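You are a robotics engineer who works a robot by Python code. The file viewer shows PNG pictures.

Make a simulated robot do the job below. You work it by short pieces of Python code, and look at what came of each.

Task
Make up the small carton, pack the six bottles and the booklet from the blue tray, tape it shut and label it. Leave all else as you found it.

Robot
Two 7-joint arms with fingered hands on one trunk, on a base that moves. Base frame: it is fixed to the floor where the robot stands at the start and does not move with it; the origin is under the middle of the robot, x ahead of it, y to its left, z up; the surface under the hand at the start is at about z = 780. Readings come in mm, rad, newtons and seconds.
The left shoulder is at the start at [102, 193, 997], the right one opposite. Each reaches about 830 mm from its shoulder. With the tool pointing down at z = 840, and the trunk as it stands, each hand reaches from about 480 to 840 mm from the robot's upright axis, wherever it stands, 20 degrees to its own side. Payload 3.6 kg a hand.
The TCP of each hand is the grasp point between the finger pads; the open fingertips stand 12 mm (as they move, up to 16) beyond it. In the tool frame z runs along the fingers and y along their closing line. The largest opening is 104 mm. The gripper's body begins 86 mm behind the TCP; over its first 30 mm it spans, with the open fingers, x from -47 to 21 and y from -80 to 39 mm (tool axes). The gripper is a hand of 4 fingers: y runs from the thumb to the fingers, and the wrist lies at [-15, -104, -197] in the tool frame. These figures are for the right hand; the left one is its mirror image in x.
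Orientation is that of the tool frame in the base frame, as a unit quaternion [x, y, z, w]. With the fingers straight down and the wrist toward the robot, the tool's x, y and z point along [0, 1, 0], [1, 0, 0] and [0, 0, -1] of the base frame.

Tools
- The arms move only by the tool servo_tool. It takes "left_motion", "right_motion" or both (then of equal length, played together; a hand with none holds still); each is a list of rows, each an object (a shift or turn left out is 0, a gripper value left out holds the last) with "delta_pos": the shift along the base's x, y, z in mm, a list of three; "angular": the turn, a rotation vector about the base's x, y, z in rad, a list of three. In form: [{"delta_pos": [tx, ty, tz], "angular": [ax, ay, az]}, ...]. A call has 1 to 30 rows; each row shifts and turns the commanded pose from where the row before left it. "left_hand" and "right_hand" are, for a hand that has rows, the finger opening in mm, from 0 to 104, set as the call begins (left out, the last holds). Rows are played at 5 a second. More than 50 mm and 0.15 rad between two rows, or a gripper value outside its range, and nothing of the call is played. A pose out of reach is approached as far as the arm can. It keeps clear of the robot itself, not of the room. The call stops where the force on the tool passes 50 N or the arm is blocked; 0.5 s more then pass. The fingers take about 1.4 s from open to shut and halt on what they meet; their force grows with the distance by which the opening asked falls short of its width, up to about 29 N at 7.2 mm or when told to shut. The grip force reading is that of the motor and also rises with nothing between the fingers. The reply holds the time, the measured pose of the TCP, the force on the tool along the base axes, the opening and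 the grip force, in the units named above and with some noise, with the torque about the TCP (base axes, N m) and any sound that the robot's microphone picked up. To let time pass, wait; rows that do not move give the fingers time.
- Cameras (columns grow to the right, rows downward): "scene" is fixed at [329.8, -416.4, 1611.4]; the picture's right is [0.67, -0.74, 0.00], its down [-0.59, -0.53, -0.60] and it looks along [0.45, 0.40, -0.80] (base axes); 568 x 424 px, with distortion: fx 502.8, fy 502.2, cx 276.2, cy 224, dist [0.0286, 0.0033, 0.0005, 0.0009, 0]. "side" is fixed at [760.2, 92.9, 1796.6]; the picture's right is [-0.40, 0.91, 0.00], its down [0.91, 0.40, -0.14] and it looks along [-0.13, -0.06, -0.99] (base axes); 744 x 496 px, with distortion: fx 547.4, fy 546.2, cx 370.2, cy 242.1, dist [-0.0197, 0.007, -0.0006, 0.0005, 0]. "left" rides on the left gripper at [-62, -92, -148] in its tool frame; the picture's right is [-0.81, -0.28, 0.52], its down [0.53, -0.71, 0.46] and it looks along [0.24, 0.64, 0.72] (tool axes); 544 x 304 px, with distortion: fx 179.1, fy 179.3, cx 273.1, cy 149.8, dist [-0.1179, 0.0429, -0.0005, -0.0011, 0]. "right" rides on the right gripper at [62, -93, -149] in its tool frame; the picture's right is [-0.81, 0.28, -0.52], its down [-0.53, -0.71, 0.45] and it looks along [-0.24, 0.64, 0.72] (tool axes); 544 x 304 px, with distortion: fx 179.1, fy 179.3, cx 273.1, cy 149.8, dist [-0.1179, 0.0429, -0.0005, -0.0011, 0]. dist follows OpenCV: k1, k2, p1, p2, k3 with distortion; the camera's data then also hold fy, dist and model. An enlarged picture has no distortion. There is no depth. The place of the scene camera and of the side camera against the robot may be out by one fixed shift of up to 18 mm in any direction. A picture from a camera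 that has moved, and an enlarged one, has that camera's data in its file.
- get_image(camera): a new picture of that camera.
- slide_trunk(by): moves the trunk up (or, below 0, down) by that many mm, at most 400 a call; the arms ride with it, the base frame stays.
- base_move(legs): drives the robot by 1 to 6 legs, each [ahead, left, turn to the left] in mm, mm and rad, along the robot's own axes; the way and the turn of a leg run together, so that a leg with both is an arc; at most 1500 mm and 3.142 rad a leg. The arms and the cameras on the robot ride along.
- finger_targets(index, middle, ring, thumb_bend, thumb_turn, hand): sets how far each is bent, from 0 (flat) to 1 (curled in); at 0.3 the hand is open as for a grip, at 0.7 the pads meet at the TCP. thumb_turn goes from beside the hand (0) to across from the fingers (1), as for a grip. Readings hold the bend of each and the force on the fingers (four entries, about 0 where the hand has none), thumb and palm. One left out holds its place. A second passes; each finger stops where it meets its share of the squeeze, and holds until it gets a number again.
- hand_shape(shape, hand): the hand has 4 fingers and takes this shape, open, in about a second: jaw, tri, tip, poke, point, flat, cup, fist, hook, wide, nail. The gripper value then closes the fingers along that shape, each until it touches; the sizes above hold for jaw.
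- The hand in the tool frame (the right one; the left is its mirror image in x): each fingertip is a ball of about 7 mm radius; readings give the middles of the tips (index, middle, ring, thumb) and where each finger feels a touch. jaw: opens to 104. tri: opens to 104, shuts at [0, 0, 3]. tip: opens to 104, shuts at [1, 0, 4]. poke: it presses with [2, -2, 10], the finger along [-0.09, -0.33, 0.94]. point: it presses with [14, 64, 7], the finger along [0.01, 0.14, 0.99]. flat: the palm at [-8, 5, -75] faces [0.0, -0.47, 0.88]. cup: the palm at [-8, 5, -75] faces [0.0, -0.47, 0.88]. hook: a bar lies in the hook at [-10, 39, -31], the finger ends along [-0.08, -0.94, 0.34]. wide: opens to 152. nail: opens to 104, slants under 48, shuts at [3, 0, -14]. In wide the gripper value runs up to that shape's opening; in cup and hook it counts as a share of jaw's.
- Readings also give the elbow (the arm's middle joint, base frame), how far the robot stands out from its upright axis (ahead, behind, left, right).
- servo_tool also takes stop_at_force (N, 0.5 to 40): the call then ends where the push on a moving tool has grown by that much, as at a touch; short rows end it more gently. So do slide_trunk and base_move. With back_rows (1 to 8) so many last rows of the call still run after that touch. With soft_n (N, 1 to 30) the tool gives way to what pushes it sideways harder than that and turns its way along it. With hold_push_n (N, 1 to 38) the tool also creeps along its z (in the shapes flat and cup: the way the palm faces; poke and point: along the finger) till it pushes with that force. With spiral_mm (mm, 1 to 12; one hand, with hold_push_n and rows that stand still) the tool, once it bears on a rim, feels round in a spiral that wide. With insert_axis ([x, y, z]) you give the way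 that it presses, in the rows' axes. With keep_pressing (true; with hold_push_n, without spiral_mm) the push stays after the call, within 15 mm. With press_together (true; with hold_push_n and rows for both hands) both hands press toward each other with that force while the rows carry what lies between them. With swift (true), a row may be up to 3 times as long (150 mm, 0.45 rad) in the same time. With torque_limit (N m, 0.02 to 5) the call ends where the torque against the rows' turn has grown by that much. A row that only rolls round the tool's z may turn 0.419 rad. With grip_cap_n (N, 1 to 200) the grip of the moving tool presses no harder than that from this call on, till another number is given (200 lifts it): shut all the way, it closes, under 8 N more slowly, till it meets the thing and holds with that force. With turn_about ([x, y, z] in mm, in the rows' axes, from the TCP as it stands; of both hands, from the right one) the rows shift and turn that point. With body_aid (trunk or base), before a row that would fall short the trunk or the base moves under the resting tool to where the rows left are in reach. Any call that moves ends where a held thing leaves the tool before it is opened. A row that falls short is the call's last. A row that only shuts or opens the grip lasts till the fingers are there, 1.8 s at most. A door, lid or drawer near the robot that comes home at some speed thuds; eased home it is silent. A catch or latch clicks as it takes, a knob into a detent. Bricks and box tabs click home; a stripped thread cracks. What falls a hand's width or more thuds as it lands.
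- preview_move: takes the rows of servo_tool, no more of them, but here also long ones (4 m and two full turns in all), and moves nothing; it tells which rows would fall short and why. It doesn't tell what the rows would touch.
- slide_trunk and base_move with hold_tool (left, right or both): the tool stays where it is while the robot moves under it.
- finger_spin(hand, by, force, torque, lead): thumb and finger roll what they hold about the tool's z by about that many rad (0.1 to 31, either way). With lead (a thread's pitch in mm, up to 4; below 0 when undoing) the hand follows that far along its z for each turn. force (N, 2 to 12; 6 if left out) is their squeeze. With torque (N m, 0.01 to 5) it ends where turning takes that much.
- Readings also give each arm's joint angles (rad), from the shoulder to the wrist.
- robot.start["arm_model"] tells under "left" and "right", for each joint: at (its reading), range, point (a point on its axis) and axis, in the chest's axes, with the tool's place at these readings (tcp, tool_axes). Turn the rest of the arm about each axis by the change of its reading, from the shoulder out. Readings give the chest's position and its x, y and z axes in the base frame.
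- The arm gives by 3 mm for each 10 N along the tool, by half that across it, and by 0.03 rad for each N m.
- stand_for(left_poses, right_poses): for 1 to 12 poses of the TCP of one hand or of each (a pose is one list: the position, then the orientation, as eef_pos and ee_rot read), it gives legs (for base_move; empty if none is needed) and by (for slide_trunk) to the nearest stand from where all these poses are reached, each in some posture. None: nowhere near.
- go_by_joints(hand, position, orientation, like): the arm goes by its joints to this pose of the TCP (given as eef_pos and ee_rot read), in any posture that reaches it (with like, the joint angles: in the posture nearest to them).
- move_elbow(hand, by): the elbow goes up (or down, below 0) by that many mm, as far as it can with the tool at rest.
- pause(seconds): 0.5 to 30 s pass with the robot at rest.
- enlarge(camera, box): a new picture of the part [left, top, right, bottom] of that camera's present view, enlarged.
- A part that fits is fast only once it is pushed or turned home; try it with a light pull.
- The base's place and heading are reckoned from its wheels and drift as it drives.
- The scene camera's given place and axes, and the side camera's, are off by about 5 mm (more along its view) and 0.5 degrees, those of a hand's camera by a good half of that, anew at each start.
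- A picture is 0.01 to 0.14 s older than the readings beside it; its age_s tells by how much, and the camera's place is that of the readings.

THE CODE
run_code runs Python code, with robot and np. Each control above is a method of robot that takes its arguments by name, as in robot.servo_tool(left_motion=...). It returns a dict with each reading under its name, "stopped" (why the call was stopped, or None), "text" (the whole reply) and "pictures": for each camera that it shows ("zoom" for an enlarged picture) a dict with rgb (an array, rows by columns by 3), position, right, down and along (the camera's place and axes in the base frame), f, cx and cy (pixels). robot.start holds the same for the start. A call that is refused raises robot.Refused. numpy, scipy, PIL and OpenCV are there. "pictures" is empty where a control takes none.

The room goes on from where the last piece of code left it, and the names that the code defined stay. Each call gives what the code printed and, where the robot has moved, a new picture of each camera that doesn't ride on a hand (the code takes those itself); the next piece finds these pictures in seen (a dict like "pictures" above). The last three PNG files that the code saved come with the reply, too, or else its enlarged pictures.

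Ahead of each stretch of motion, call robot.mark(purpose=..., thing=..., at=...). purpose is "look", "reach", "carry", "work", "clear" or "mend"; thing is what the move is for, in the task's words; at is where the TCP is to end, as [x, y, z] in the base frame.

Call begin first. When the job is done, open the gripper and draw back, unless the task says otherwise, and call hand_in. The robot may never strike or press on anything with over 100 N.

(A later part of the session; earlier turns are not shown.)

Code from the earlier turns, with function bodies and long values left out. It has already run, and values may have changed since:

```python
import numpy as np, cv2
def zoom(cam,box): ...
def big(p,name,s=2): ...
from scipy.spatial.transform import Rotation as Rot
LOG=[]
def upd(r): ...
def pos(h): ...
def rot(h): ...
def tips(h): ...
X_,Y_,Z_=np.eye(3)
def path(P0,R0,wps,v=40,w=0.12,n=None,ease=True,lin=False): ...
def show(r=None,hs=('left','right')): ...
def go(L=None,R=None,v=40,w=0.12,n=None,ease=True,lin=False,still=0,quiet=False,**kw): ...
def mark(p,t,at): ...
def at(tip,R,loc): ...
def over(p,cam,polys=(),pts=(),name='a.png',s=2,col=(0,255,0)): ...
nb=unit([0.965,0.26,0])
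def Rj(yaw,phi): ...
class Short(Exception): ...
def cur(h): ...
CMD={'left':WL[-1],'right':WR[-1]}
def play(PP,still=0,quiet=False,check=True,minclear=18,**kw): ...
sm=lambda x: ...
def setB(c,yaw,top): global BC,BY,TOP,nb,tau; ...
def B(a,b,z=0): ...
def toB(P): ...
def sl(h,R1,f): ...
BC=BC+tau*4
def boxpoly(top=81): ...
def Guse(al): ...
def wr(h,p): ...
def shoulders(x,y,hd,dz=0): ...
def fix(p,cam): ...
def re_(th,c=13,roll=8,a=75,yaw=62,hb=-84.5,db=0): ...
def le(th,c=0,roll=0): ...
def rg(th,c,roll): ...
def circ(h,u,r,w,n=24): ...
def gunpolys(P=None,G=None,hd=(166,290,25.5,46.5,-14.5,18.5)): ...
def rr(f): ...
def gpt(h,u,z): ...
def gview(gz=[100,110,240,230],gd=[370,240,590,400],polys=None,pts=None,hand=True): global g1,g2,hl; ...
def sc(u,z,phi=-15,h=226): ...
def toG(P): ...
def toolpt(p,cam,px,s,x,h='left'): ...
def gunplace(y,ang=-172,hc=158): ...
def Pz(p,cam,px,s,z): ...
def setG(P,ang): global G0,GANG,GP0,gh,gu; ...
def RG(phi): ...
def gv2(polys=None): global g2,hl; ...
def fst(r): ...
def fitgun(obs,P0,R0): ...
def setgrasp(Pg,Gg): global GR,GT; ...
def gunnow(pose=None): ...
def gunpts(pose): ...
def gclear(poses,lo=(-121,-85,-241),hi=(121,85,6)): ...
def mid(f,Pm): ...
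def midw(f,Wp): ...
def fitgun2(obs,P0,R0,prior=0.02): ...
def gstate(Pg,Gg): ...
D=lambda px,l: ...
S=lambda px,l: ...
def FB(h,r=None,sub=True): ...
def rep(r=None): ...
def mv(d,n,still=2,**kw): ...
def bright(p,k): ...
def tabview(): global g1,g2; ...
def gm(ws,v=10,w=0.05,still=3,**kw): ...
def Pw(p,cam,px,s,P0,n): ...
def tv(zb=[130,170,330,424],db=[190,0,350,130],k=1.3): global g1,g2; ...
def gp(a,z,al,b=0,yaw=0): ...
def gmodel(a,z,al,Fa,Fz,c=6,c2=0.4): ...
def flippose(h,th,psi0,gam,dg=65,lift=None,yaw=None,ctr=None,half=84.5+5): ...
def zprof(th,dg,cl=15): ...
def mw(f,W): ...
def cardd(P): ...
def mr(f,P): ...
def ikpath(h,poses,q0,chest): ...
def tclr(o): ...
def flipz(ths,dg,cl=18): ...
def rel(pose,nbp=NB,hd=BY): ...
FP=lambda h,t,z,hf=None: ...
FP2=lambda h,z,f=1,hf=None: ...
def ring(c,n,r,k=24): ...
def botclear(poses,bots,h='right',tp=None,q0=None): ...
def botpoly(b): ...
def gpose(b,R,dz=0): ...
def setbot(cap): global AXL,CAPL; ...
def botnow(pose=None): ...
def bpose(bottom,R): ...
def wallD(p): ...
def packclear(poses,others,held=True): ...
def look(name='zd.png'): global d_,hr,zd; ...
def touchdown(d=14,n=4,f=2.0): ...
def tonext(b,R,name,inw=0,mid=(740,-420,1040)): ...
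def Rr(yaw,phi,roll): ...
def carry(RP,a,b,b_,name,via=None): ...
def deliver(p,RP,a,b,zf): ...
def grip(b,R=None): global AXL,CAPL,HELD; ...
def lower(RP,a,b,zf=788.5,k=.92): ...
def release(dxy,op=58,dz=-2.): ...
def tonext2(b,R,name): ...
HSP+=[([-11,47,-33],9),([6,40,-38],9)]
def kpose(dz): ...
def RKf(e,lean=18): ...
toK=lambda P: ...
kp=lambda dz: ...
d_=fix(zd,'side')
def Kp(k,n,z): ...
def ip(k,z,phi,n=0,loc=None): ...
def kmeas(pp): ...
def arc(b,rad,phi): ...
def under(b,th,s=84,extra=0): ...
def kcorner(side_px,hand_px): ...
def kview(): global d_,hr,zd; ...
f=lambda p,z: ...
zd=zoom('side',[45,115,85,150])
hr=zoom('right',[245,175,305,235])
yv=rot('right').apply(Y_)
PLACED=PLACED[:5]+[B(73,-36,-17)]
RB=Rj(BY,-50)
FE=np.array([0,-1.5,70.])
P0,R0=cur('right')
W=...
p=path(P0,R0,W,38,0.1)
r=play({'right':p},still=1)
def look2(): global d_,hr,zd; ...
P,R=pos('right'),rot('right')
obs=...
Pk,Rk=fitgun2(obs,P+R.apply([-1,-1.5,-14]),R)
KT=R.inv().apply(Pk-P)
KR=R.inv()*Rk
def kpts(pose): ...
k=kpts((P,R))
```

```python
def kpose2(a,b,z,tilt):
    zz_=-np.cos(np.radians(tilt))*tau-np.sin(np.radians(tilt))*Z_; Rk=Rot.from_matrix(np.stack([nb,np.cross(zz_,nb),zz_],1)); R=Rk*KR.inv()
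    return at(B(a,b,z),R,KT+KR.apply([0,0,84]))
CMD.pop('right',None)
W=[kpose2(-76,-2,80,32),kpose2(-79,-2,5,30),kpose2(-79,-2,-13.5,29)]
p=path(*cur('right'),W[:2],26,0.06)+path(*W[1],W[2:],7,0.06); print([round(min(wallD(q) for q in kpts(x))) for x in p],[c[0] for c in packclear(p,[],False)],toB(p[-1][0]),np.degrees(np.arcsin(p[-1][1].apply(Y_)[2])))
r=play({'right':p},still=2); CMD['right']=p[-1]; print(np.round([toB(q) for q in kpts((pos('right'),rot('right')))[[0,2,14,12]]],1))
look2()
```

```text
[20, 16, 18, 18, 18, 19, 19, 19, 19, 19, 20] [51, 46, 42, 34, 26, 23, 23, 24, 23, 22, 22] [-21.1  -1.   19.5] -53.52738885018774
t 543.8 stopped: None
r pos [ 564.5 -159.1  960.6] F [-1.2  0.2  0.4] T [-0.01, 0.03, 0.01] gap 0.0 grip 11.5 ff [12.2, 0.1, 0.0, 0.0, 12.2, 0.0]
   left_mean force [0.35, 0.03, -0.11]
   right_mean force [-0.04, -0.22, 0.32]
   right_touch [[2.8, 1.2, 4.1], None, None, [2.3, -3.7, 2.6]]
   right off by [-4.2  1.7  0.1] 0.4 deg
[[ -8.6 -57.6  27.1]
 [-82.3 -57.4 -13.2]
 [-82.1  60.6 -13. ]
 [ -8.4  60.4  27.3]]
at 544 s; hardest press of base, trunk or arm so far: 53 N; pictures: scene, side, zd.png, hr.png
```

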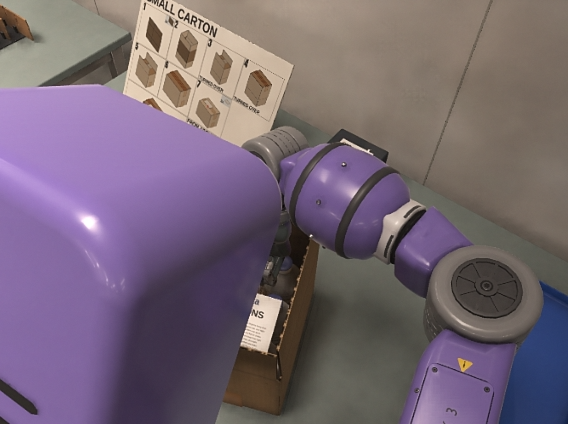

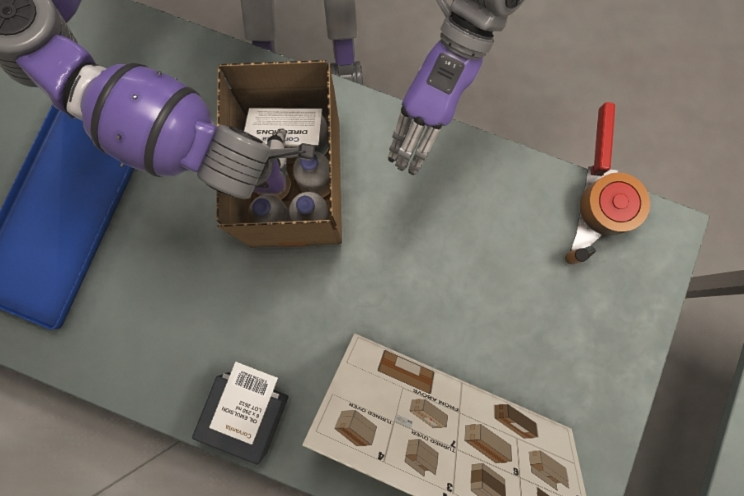

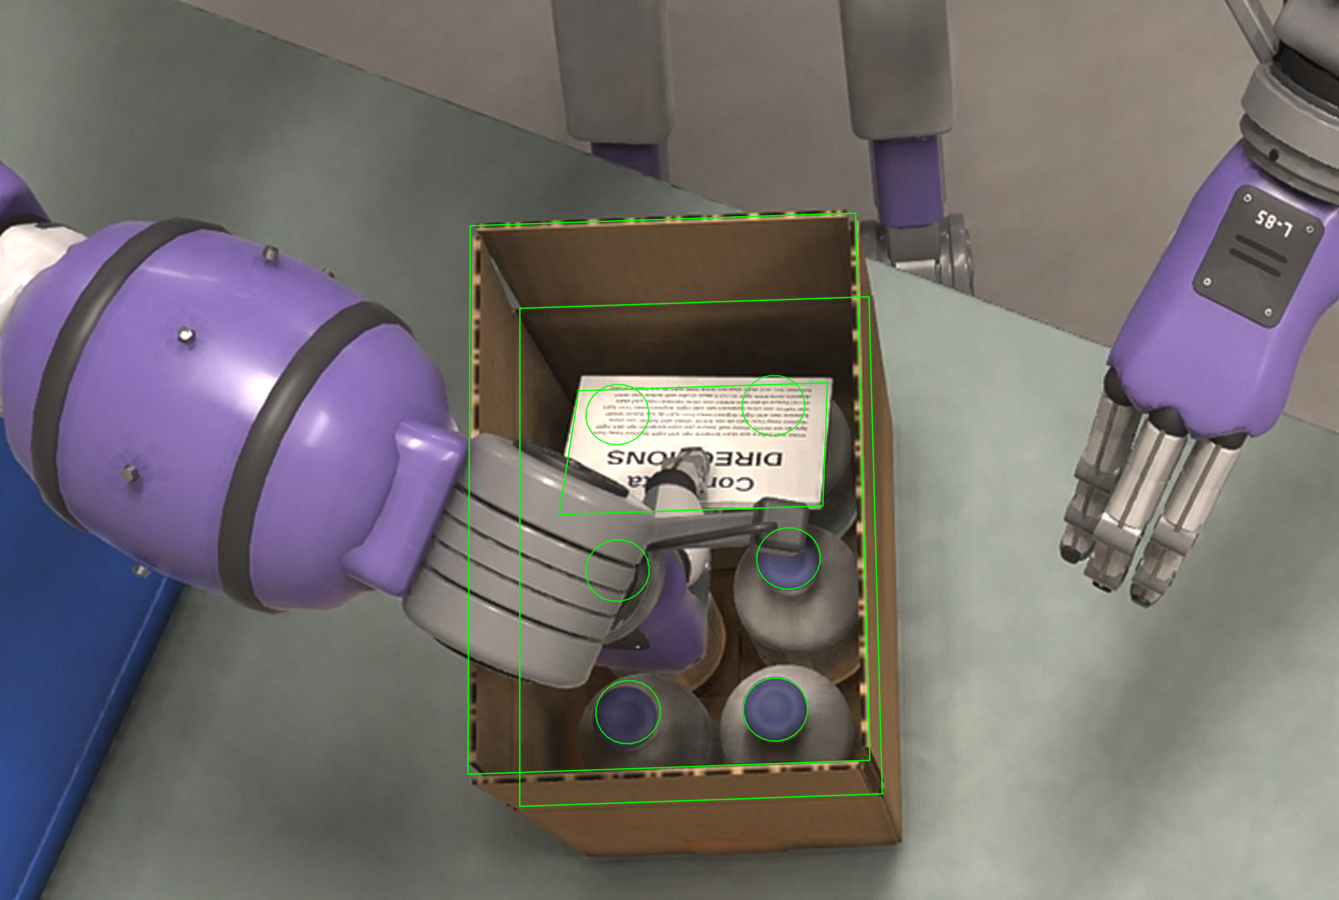

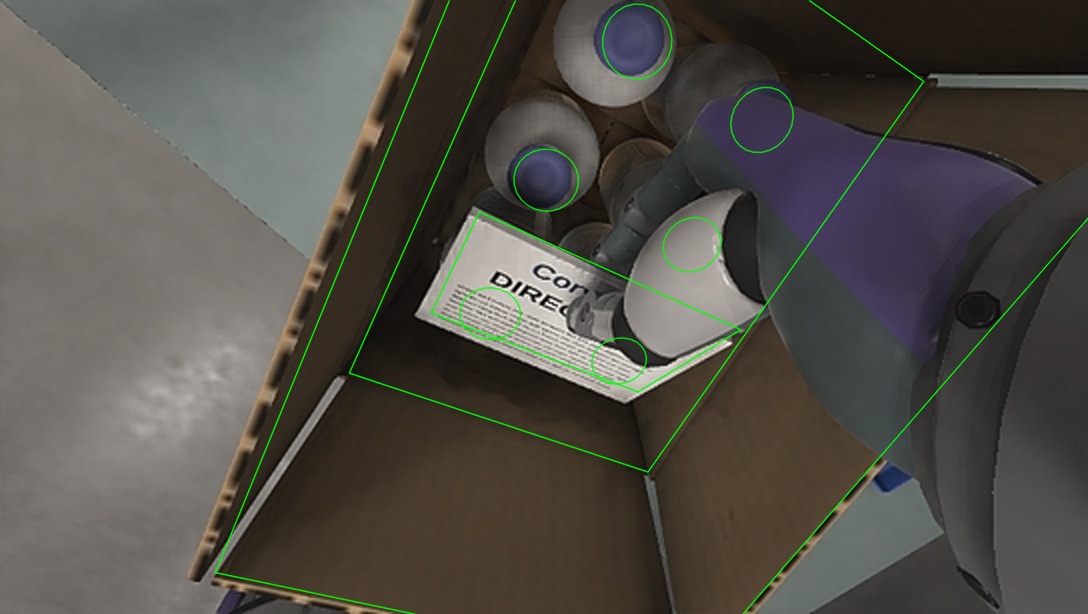

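```python
r=upd(robot.pause(seconds=0.5)); show(r)
print('TCP box',toB(pos('right')),'cmd',toB(CMD['right'][0]) if 'right' in CMD else None)
print('tips box',np.array([toB(t) for t in tips('right')]).round(1))
print('tips tool',r['right_fingertips'])
k=kpts((pos('right'),rot('right'))); print(np.array([toB(x) for x in k[[0,2,6,8,12,14]]]).round(1))
print(KT,KR.as_rotvec(degrees=True))
print([k for k in r.keys()])
look2()
```

```text
t 544.3 stopped: None
l pos [ 491.1   31.5 1043.5] F [-0.8 -0.2  0.3] T [0.0, -0.01, 0.01] gap 100.9 grip 0.0 ff [0.0, 0.0, 0.1, 0.0, 0.1, 0.0]
r pos [ 564.5 -159.   960.6] F [-1.   0.6  0.2] T [-0.03, 0.05, 0.0] gap 0.0 grip 11.7 ff [12.2, 0.1, 0.0, 0.0, 12.2, 0.0]
   left_mean force [0.18, 0.02, -0.09]
   right_mean force [0.07, -0.57, -0.05]
   right_touch [[2.4, 0.6, 4.2], None, None, [1.3, -4.4, 2.6]]
TCP box [-24.1   2.5  19.6] cmd [-21.1  -1.   19.5]
tips box [[-24.1   5.4  12.5]
 [ 20.2 -11.9  56.2]
 [ 23.3 -27.7  62.9]
 [-30.6   5.6  25.1]]
tips tool [[3.1, 5.5, 4.4], [-9.6, -2.5, -58.4], [-25.0, -4.6, -66.2], [2.2, -8.5, 2.3]]
[[ -8.6 -57.5  27.1]
 [-82.3 -57.4 -13.2]
 [ -8.5   1.5  27.2]
 [-82.2   1.6 -13.1]
 [ -8.4  60.5  27.3]
 [-82.1  60.6 -13. ]]
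[  0.8   3.1 -17.1] [ 7.4 -5.2 -4.9]
['stopped', 'text', 't', 'left_eef_pos', 'left_ee_rot', 'left_contact_force', 'left_mean force', 'left_wrist_torque', 'left_finger_gap', 'left_grasp_force', 'left_shape', 'left_bend', 'left_finger forces', 'left_fingertips', 'left_joint angles', 'left_elbow', 'right_eef_pos', 'right_ee_rot', 'right_contact_force', 'right_mean force', 'right_wrist_torque', 'right_finger_gap', 'right_grasp_force', 'right_shape', 'right_bend', 'right_finger forces', 'right_fingertips', 'right_touch', 'right_joint angles', 'right_elbow', 'trunk travel left (down, up)', 'robot x, y, heading', 'stands out', 'chest position', 'chest axes', 'hardest press of base, trunk or arm so far', 'stops so far', 'pictures']
at 544 s; hardest press of base, trunk or arm so far: 53 N; pictures: scene, side, zd.png, hr.png
```

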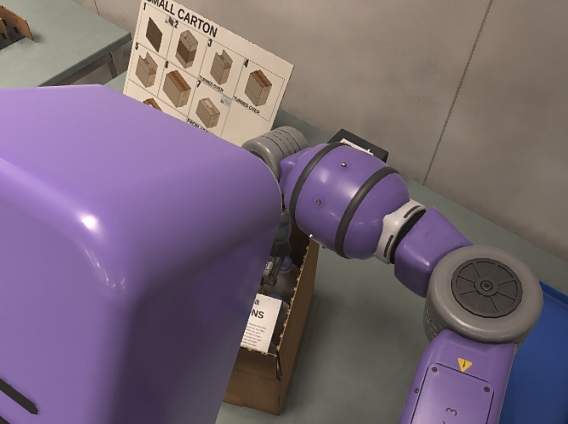

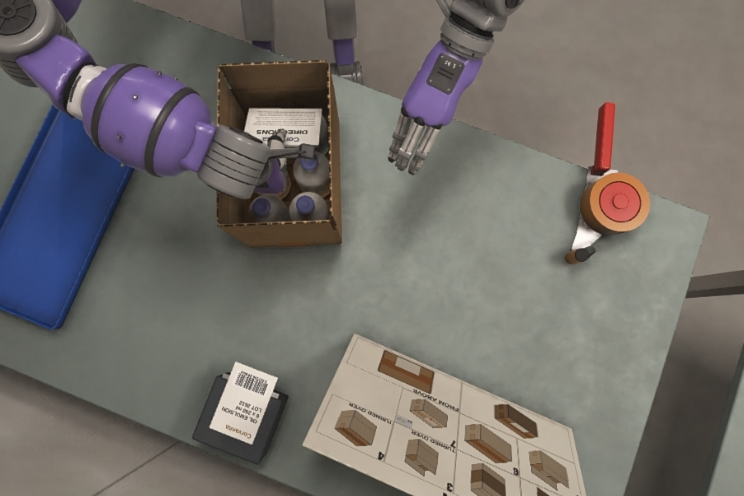

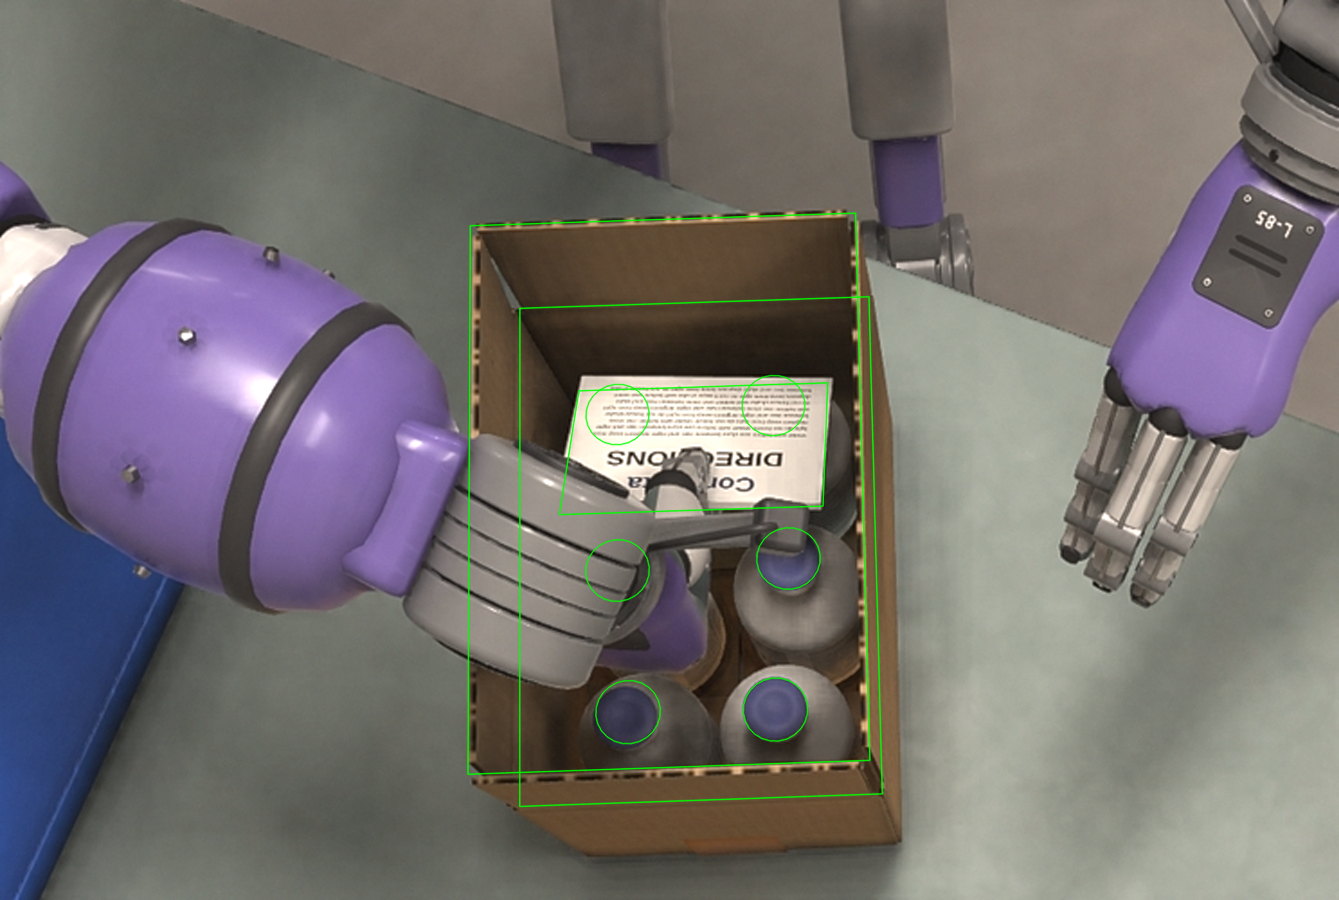

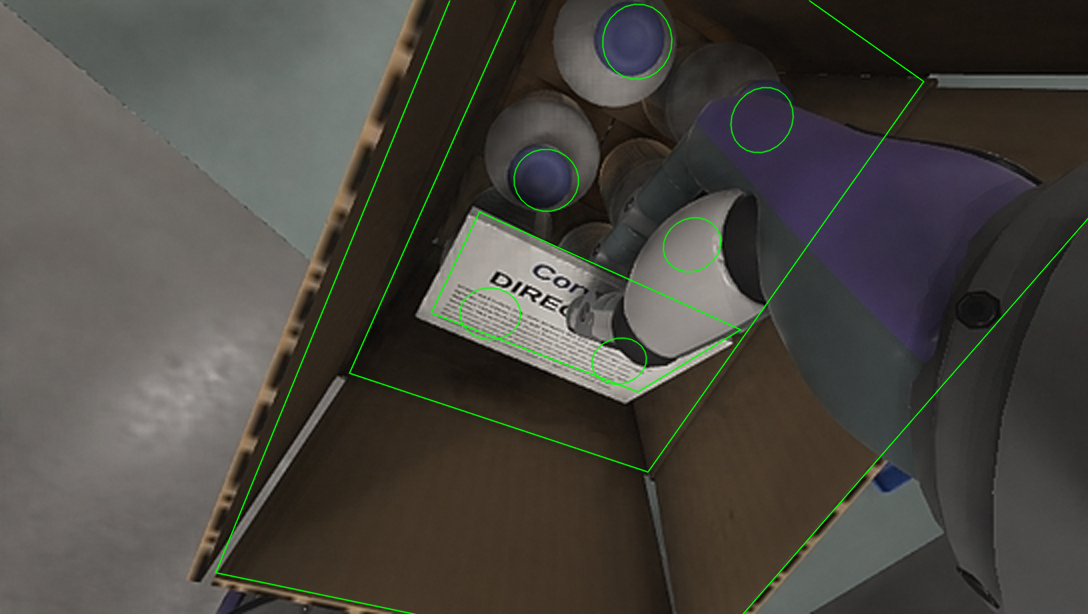

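```python
print(HSP)
R0=rot('right'); P0=pos('right')
print('axes in box',[ (toB(BC+R0.apply(v))).round(2) for v in np.eye(3)])
for d in [(0,0,0),(8,-3,0),(2,-3,-10),(-3,-3,-20),(25,-3,-20),(25,-3,30)]:
    P=P0+d[0]*tau+d[1]*nb+d[2]*Z_
    print(d,[round(wallD(P+R0.apply(np.array(p,float)))-r) for p,r in HSP], 'index@50',toB(P+R0.apply([4.5,32,5])).round(0))
for L in LOG[::-1]:
    if L.get('right_shape')=='tip' and L['right_finger_gap']>20: print(L['right_finger_gap'],L['right_fingertips']); 
    if L.get('right_shape')!='tip': break
```

```text
[([0, -30, -75], 17), ([0, -38, -100], 20), ([-15, -40, -100], 24), ([6, 35, -42], 10), ([-11, 35, -42], 10), ([-28, 35, -42], 10), ([6, 28, -78], 13), ([-33, 26, -78], 13), ([-30, -5, -100], 18), ([0, -32, -25], 10), ([62, -93, -149], 20), ([-27, 25, 0], 8), ([6, 28, 4], 8), ([0, -28, 2], 8), (array([ -15.2,  -28.6, -148. ]), 1), (array([ -30.7,  -32. , -145.4]), 1), (array([ -41.9,  -41.1, -138.6]), 1), (array([ -46. ,  -53.5, -129.2]), 1), (array([ -41.7,  -65.9, -119.9]), 1), (array([ -30.3,  -74.9, -113.1]), 1), (array([ -14.7,  -78.1, -110.7]), 1), (array([   0.7,  -74.7, -113.3]), 1), (array([  12. ,  -65.5, -120.2]), 1), (array([  16. ,  -53.1, -129.5]), 1), (array([  11.7,  -40.8, -138.8]), 1), (array([   0.3,  -31.8, -145.6]), 1), (array([ -15.2,  -28.6, -148. ]), 1), (array([ -15.3,  -34.4, -162.4]), 1), (array([ -32.7,  -38.2, -159.5]), 1), (array([ -45.4,  -48.6, -151.7]), 1), (array([ -50. ,  -62.6, -141.2]), 1), (array([ -45.1,  -76.5, -130.7]), 1), (array([ -32.2,  -86.7, -123. ]), 1), (array([ -14.7,  -90.3, -120.3]), 1), (array([   2.8,  -86.4, -123.2]), 1), (array([  15.5,  -76.1, -131. ]), 1), (array([  20. ,  -62.1, -141.5]), 1), (array([  15.2,  -48.2, -152. ]), 1), (array([   2.3,  -38. , -159.7]), 1), (array([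 -15.3,  -34.4, -162.4]), 1), ([-11, 47, -33], 9), ([6, 40, -38], 9)]
axes in box [array([ 0.1,  1. , -0. ]), array([ 0.6, -0.1, -0.8]), array([-0.8,  0.1, -0.6])]
(0, 0, 0) [60, 59, 42, 69, 56, 39, 48, 27, 25, 66, 77, 47, 67, 67, 59, 61, 57, 60, 67, 77, 88, 98, 89, 84, 70, 61, 59, 65, 70, 68, 72, 79, 89, 100, 107, 96, 90, 76, 67, 65, 57, 71] index@50 [-9.  4. -9.]
(8, -3, 0) [57, 57, 39, 68, 53, 36, 40, 24, 22, 69, 78, 44, 70, 70, 54, 59, 56, 59, 66, 75, 86, 96, 91, 78, 64, 56, 54, 61, 66, 67, 71, 78, 87, 98, 108, 98, 85, 71, 63, 61, 54, 70] index@50 [-1.  1. -9.]
(2, -3, -10) [57, 54, 36, 70, 53, 36, 46, 25, 22, 70, 68, 44, 70, 69, 51, 51, 47, 50, 57, 67, 79, 90, 85, 76, 62, 53, 51, 56, 60, 57, 61, 69, 79, 90, 101, 91, 81, 67, 58, 56, 54, 71] index@50 [ -7.   1. -19.]
(-3, -3, -20) [58, 53, 34, 70, 53, 36, 51, 25, 23, 70, 58, 44, 70, 64, 49, 45, 40, 42, 49, 60, 73, 85, 80, 76, 61, 51, 49, 51, 52, 49, 52, 60, 70, 83, 95, 85, 79, 63, 53, 51, 54, 71] index@50 [-12.   1. -29.]
(25, -3, -20) [56, 38, 34, 51, 53, 36, 23, 25, 23, 70, 58, 44, 70, 71, 28, 33, 40, 42, 49, 60, 73, 79, 67, 52, 38, 30, 28, 37, 41, 49, 52, 60, 70, 83, 87, 74, 58, 45, 38, 37, 54, 53] index@50 [ 16.   1. -29.]
(25, -3, 30) [63, 59, 56, 51, 52, 35, 23, 23, 31, 68, 107, 43, 69, 69, 75, 78, 83, 87, 93, 101, 110, 113, 103, 91, 82, 76, 75, 86, 89, 95, 100, 106, 114, 123, 125, 114, 102, 93, 88, 86, 53, 53] index@50 [16.  1. 21.]
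51.3 [[-0.7, 32.9, 4.6], [-9.4, -3.9, -47.5], [-24.5, -7.2, -55.4], [-0.1, -33.0, 3.0]]
49.7 [[0.5, 28.8, 3.9], [-8.9, -4.1, -49.7], [-25.1, -7.3, -56.5], [0.6, -33.4, 3.5]]
90.9 [[0.0, 48.7, 4.2], [-8.9, -3.9, -47.2], [-24.8, -6.0, -54.8], [0.8, -60.8, 1.3]]
92.7 [[0.9, 50.3, 5.0], [-8.9, -3.9, -47.2], [-24.8, -6.0, -54.8], [0.8, -60.8, 1.3]]
91.6 [[-0.6, 57.7, 2.5], [-8.9, -3.9, -47.2], [-24.8, -6.0, -54.8], [0.2, -59.1, 2.6]]
93.5 [[0.3, 59.3, 2.2], [-8.9, -3.9, -47.2], [-24.8, -6.0, -54.8], [0.6, -60.1, 2.2]]
93.4 [[-0.8, 57.8, 1.8], [-8.9, -3.9, -47.2], [-24.8, -6.0, -54.8], [0.6, -60.1, 2.2]]
79.1 [[0.6, 45.3, 4.4], [-8.8, -3.3, -48.5], [-24.8, -6.7, -56.1], [0.2, -46.9, 3.1]]
90.7 [[0.7, 42.3, 6.3], [-9.3, -1.7, -58.1], [-24.8, -4.7, -65.2], [-1.4, -51.1, 4.3]]
93.5 [[0.2, 55.0, 2.9], [-8.7, -4.4, -47.1], [-25.5, -7.1, -56.0], [-1.8, -58.2, 2.2]]
94.2 [[0.2, 55.0, 2.9], [-8.7, -4.4, -47.1], [-25.2, -7.0, -55.0], [-0.1, -55.9, 3.1]]
74.8 [[0.2, 39.6, 5.6], [-7.7, -4.4, -48.6], [-24.6, -6.8, -57.0], [0.4, -40.8, 3.7]]
90.7 [[-1.2, 47.2, 5.3], [-7.8, -1.7, -57.9], [-25.3, -4.5, -65.4], [-3.3, -48.0, 3.6]]
91.8 [[-0.6, 53.6, 3.8], [-9.3, -2.7, -48.7], [-25.2, -7.0, -57.1], [-1.7, -53.1, 2.7]]
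92.9 [[0.0, 47.9, 5.9], [-8.9, -3.9, -47.1], [-24.7, -6.7, -54.7], [0.1, -53.5, 2.9]]
102.3 [[-0.1, 56.6, 3.2], [-8.5, -4.4, -46.2], [-25.0, -7.0, -52.6], [-0.2, -58.8, 1.9]]
at 544 s; hardest press of base, trunk or arm so far: 53 N; pictures: none, as the robot has not moved
```

```python
R0=cur('right')[1]; P0=pos('right'); CMD.pop('right',None)
P1=P0+10*tau-3*nb+0.5*Z_; P2=P0-2*tau-3*nb-21*Z_
mark('carry','booklet',P2)
r=go(R=[(P1,R0)],n=2,quiet=True)
print(toB(pos('right')))
r=go(R=[(P0+3*tau-3*nb-8*Z_,R0),(P2,R0)],n=5,right_hand=50,still=1)
print(toB(pos('right')),np.array([toB(t) for t in tips('right')]).round(1))
look()
```

```text
[-12.8  -0.9  19.8]
t 546.7 stopped: None
r pos [ 564.3 -163.3  939.2] F [ 0.   0.4 -0.5] T [0.01, -0.02, 0.01] gap 50.0 grip 0.1 ff [0.0, 0.0, 0.1, 0.1, 0.1, 0.0]
[-26.2  -1.3  -1.8] [[-10.8  -3.6 -29.9]
 [  8.5 -14.2  29.5]
 [ 12.1 -30.8  37.8]
 [-47.8   1.2  23. ]]
at 547 s; hardest press of base, trunk or arm so far: 53 N; pictures: scene, side, zd.png, hr.png
```

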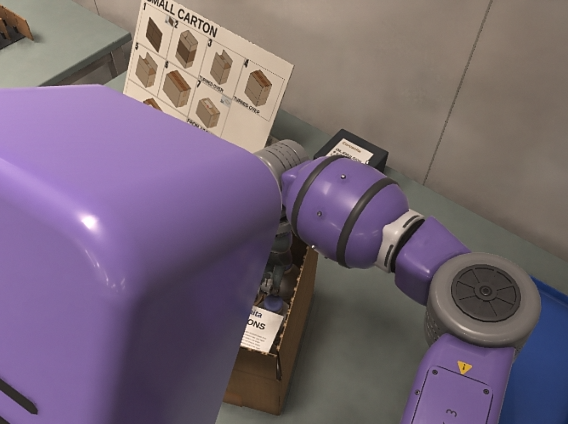

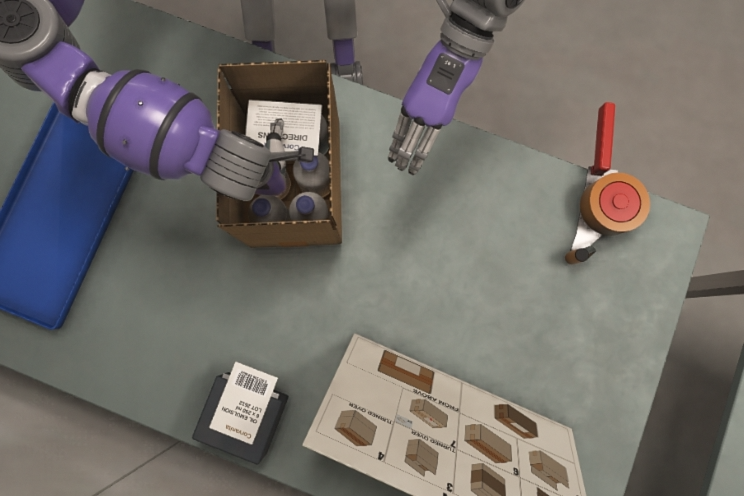

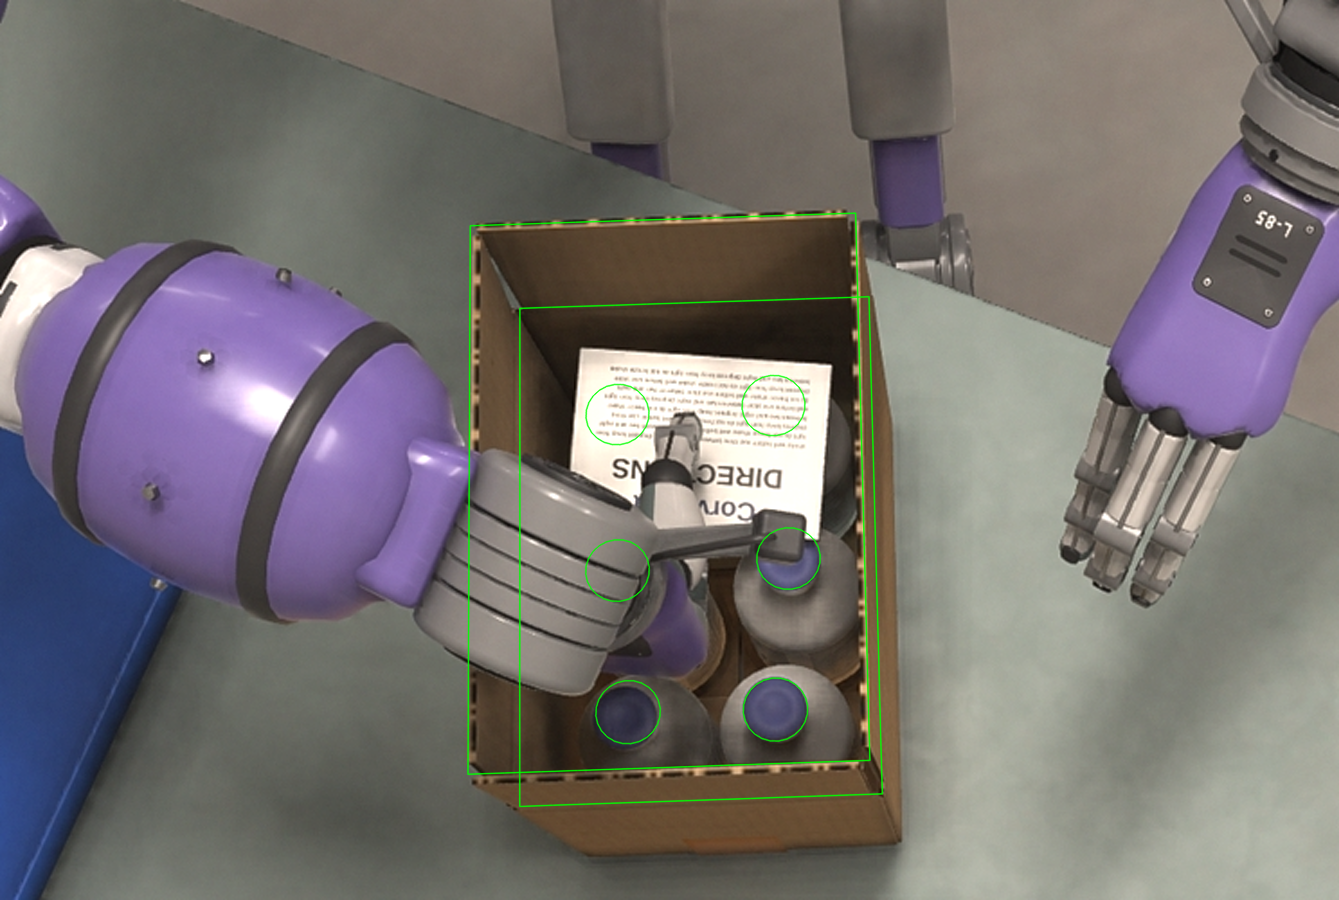

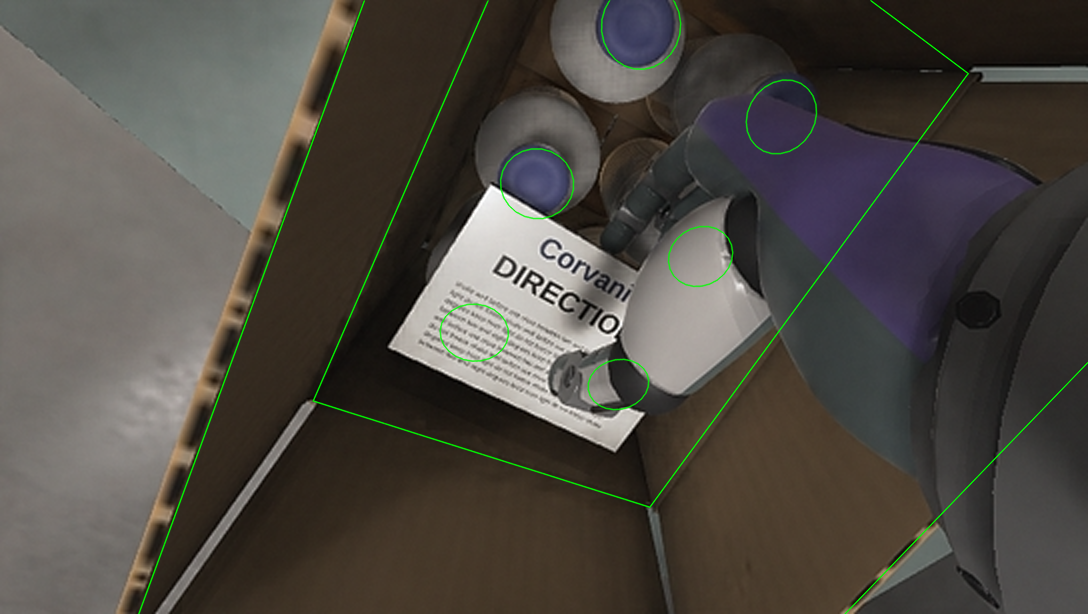

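```python
for px in [(581,349),(831,365),(819,539)]:
    print('side',toB(Pz(zd,'side',px,1.8,928)).round(1))
for px in [(491,184),(388,347),(615,451)]:
    print('hand',toB(Pz(hr,'right',px,2,928)).round(1))
big(zoom('right',[160,130,320,304]),'a.png',2)
```

```text
side [-102.7  -56.   -13. ]
side [-90.7  62.6 -13. ]
side [ -5.5  55.1 -13. ]
hand [ -5.2  56.2 -13. ]
hand [-92.5  65.  -13. ]
hand [-105.3  -56.6  -13. ]
at 547 s; hardest press of base, trunk or arm so far: 53 N; pictures: a.png
```

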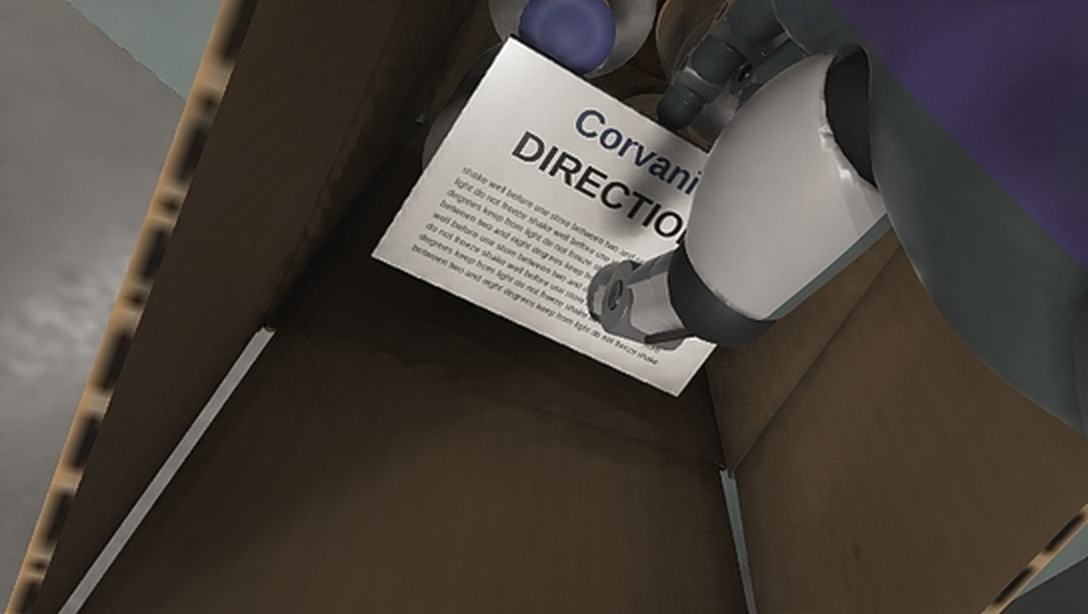

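```python
R0=rot('right'); CMD.pop('right',None); P0=pos('right')
I8=np.array([2.5,11,4.5]); Rd=Rj(BY,-32)
wA=[(P0+11*tau+2*Z_,R0),(P0+12*tau+22*Z_,R0)]
tgt=at(B(-72,-3,1),Rd,I8)
wB=[at(B(-22,-3,14),Rj(BY,-48),I8),at(B(-60,-3,12),Rj(BY,-36),I8),tgt]
pa=path(P0,R0,wA,v=20); pb=path(*pa[-1],wB,v=22,w=0.08)
print(len(pa),len(pb))
for P,R in pa+pb: print(toB(P).round(0),min(round(wallD(P+R.apply(np.array(p,float)))-r) for p,r in HSP[:11]+HSP[14:]),end=' ; ')
mark('reach','booklet',tgt[0])
r=play({'right':pa},quiet=True); print(np.array([toB(t) for t in tips('right')]).round(1))
pb=path(*cur('right'),[(wA[1][0]+12*Z_,R0)]+wB,v=22,w=0.08)
r=play({'right':pb},right_hand=8)
print(np.array([toB(t) for t in tips('right')]).round(1),r['right_fingertips'])
look()
```

```text
3 7
[-18.  -1.  -1.] 22 ; [-14.  -1.  13.] 22 ; [-14.  -1.  20.] 22 ; [-16.  -3.  22.] 22 ; [-22.  -4.  25.] 25 ; [-30.  -6.  25.] 26 ; [-43.  -6.  25.] 27 ; [-59.  -6.  23.] 27 ; [-73.  -6.  17.] 21 ; [-79.  -5.  11.] 14 ; [[  1.   -3.2  -7. ]
 [ 20.3 -13.8  52.4]
 [ 22.4 -29.3  60.4]
 [-36.1   1.6  45.9]]
t 549.6 stopped: None
r pos [ 519.3 -189.2  952. ] F [-0.6  0.5  0. ] T [0.01, 0.0, -0.01] gap 9.0 grip 0.1 ff [0.1, 0.1, 0.0, 0.0, 0.1, 0.0]
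[[-70.8  -3.9   2.5]
 [-54.7 -14.5  52.5]
 [-55.1 -29.8  61.7]
 [-86.8  -4.8  14.6]] [[1.0, 10.6, 3.4], [-9.5, -2.4, -47.5], [-24.7, -7.7, -55.1], [0.2, -9.4, 1.6]]
at 550 s; hardest press of base, trunk or arm so far: 53 N; pictures: scene, side, zd.png, hr.png
```

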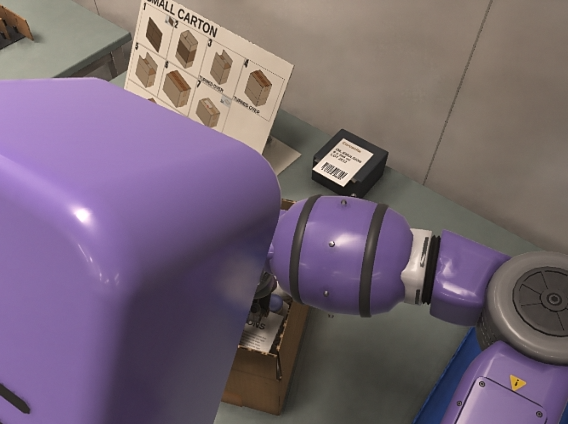

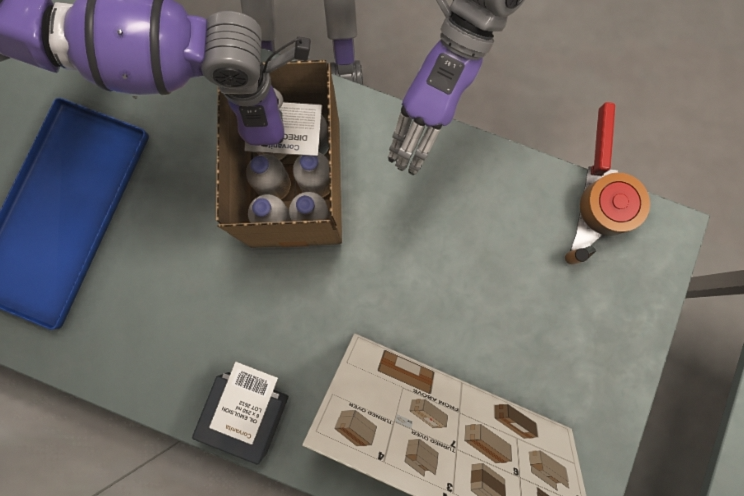

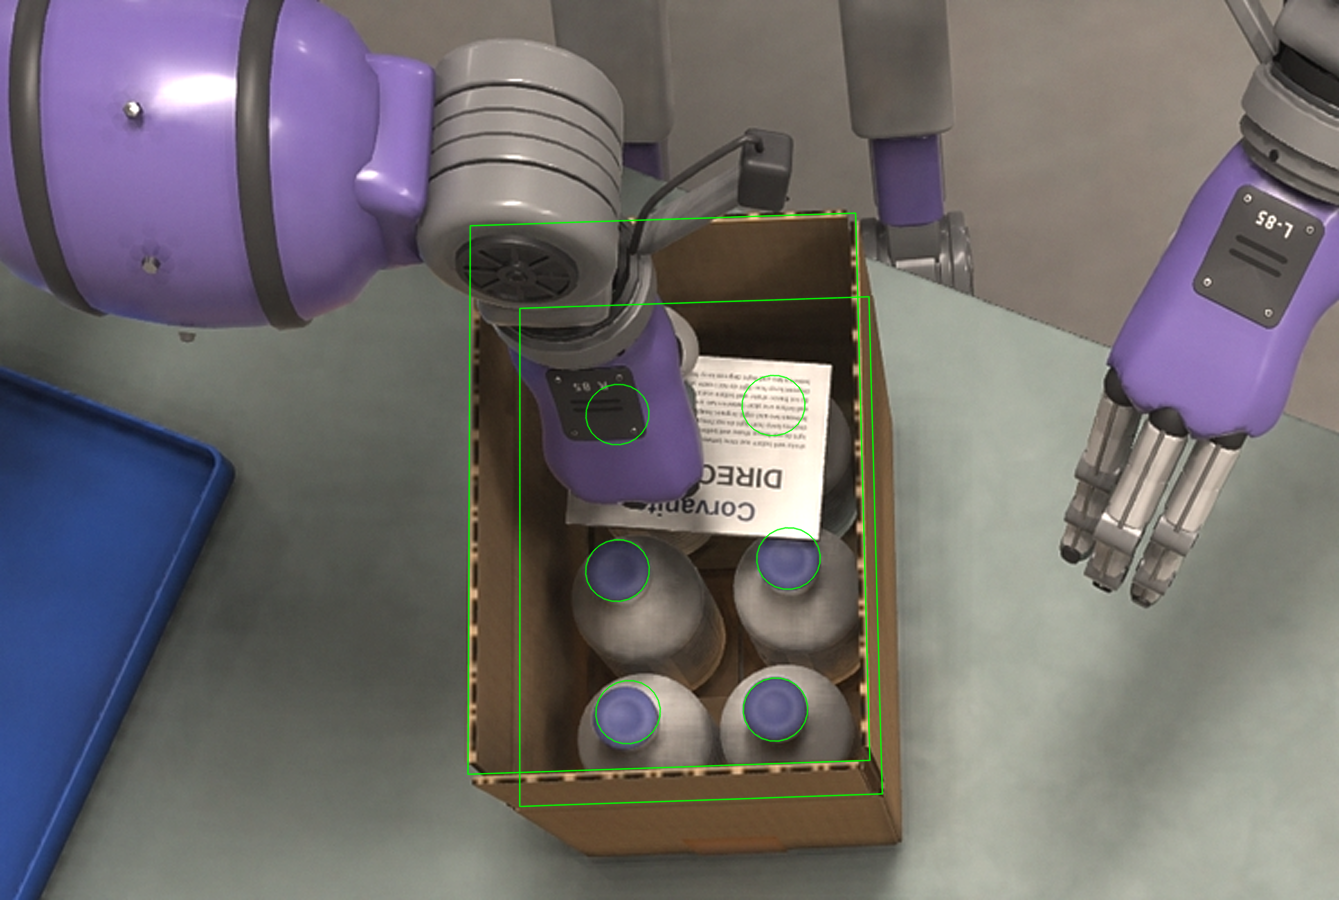

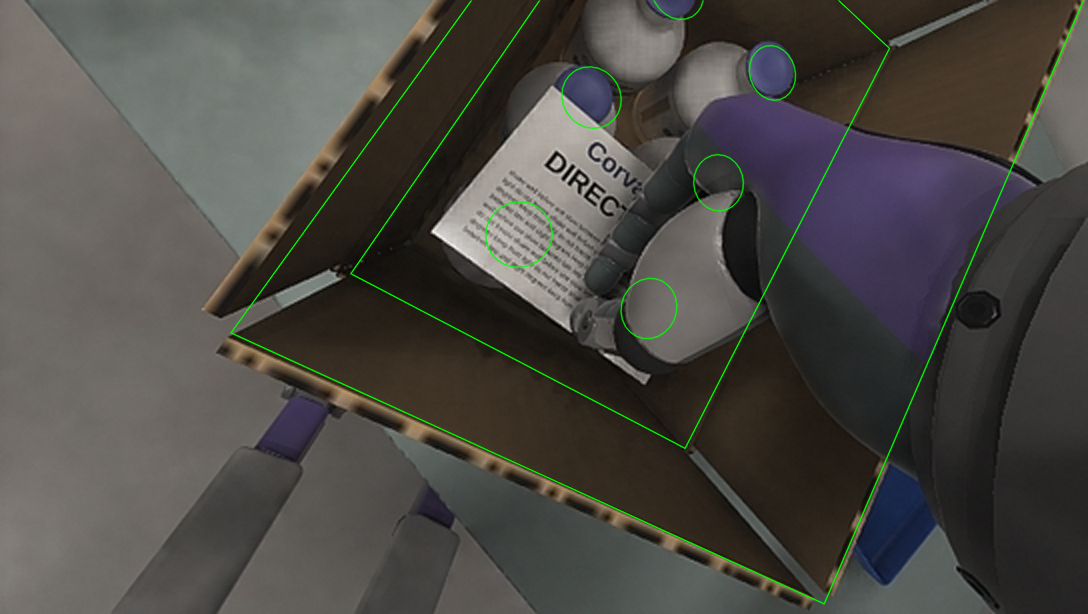

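```python
mark('work','booklet',pos('right')+20*tau-8*Z_)
r=upd(robot.servo_tool(right_motion=[{'delta_pos':[0,0,-3]}]+[{'delta_pos':[0,0,-1.2]}]*7,stop_at_force=1.0)); CMD.pop('right',None)
show(r,('right',)); print(toB(tips('right')[0]))
```

```text
t 550.8 stopped: stopped in row 4 (right hand): the force on the tool changed by as much as was asked; the commanded pose now lies on the row's line, as far along as the tool got
r pos [ 518.3 -189.4  947.3] F [-0.6 -0.3  0.1] T [0.0, 0.02, -0.01] gap 7.3 grip 0.1 ff [0.0, 0.0, 0.1, 0.1, 0.1, 0.0]
[-71.3  -2.9  -2.3]
at 551 s; hardest press of base, trunk or arm so far: 53 N; pictures: scene, side
```

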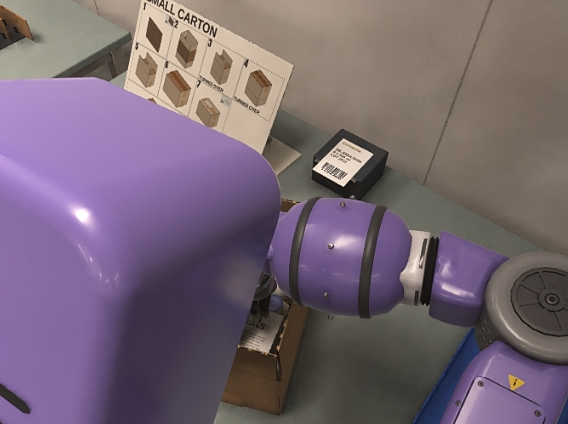

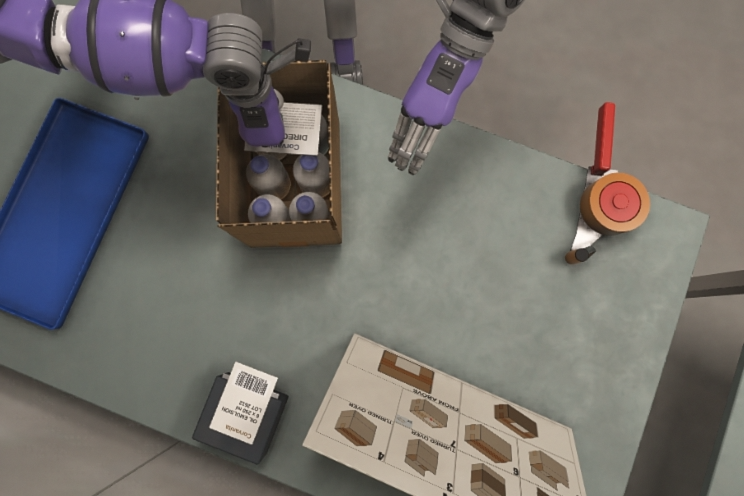

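```python
for i in range(6):
    r=upd(robot.servo_tool(right_motion=[{'delta_pos':[0,0,-1.5 if i==0 else -0.9]}]))
    f=r['right_finger forces'][0]; print(toB(tips('right')[0]).round(1),f,r['right_contact_force'])
    if f>0.7: break
if f>0.7 and f<5:
    d=20*tau/4
    r=upd(robot.servo_tool(right_motion=[{'delta_pos':[float(d[0]),float(d[1]),0]}]*4)); show(r,('right',)); print(toB(tips('right')[0]))
look()
```

```text
[-72.2  -3.   -3. ] 1.6 [0.7, -0.9, 2.1]
t 552.9 stopped: None
r pos [ 535.3 -180.6  947.3] F [-0.2 -0.4  1.2] T [0.01, 0.0, 0.0] gap 8.6 grip 0.0 ff [0.5, 0.1, 0.1, 0.1, 0.1, 0.0]
   right_touch [[3.7, 12.9, 12.7], None, None, None]
[-52.3  -2.7  -2.6]
at 553 s; hardest press of base, trunk or arm so far: 53 N; pictures: scene, side, zd.png, hr.png
```

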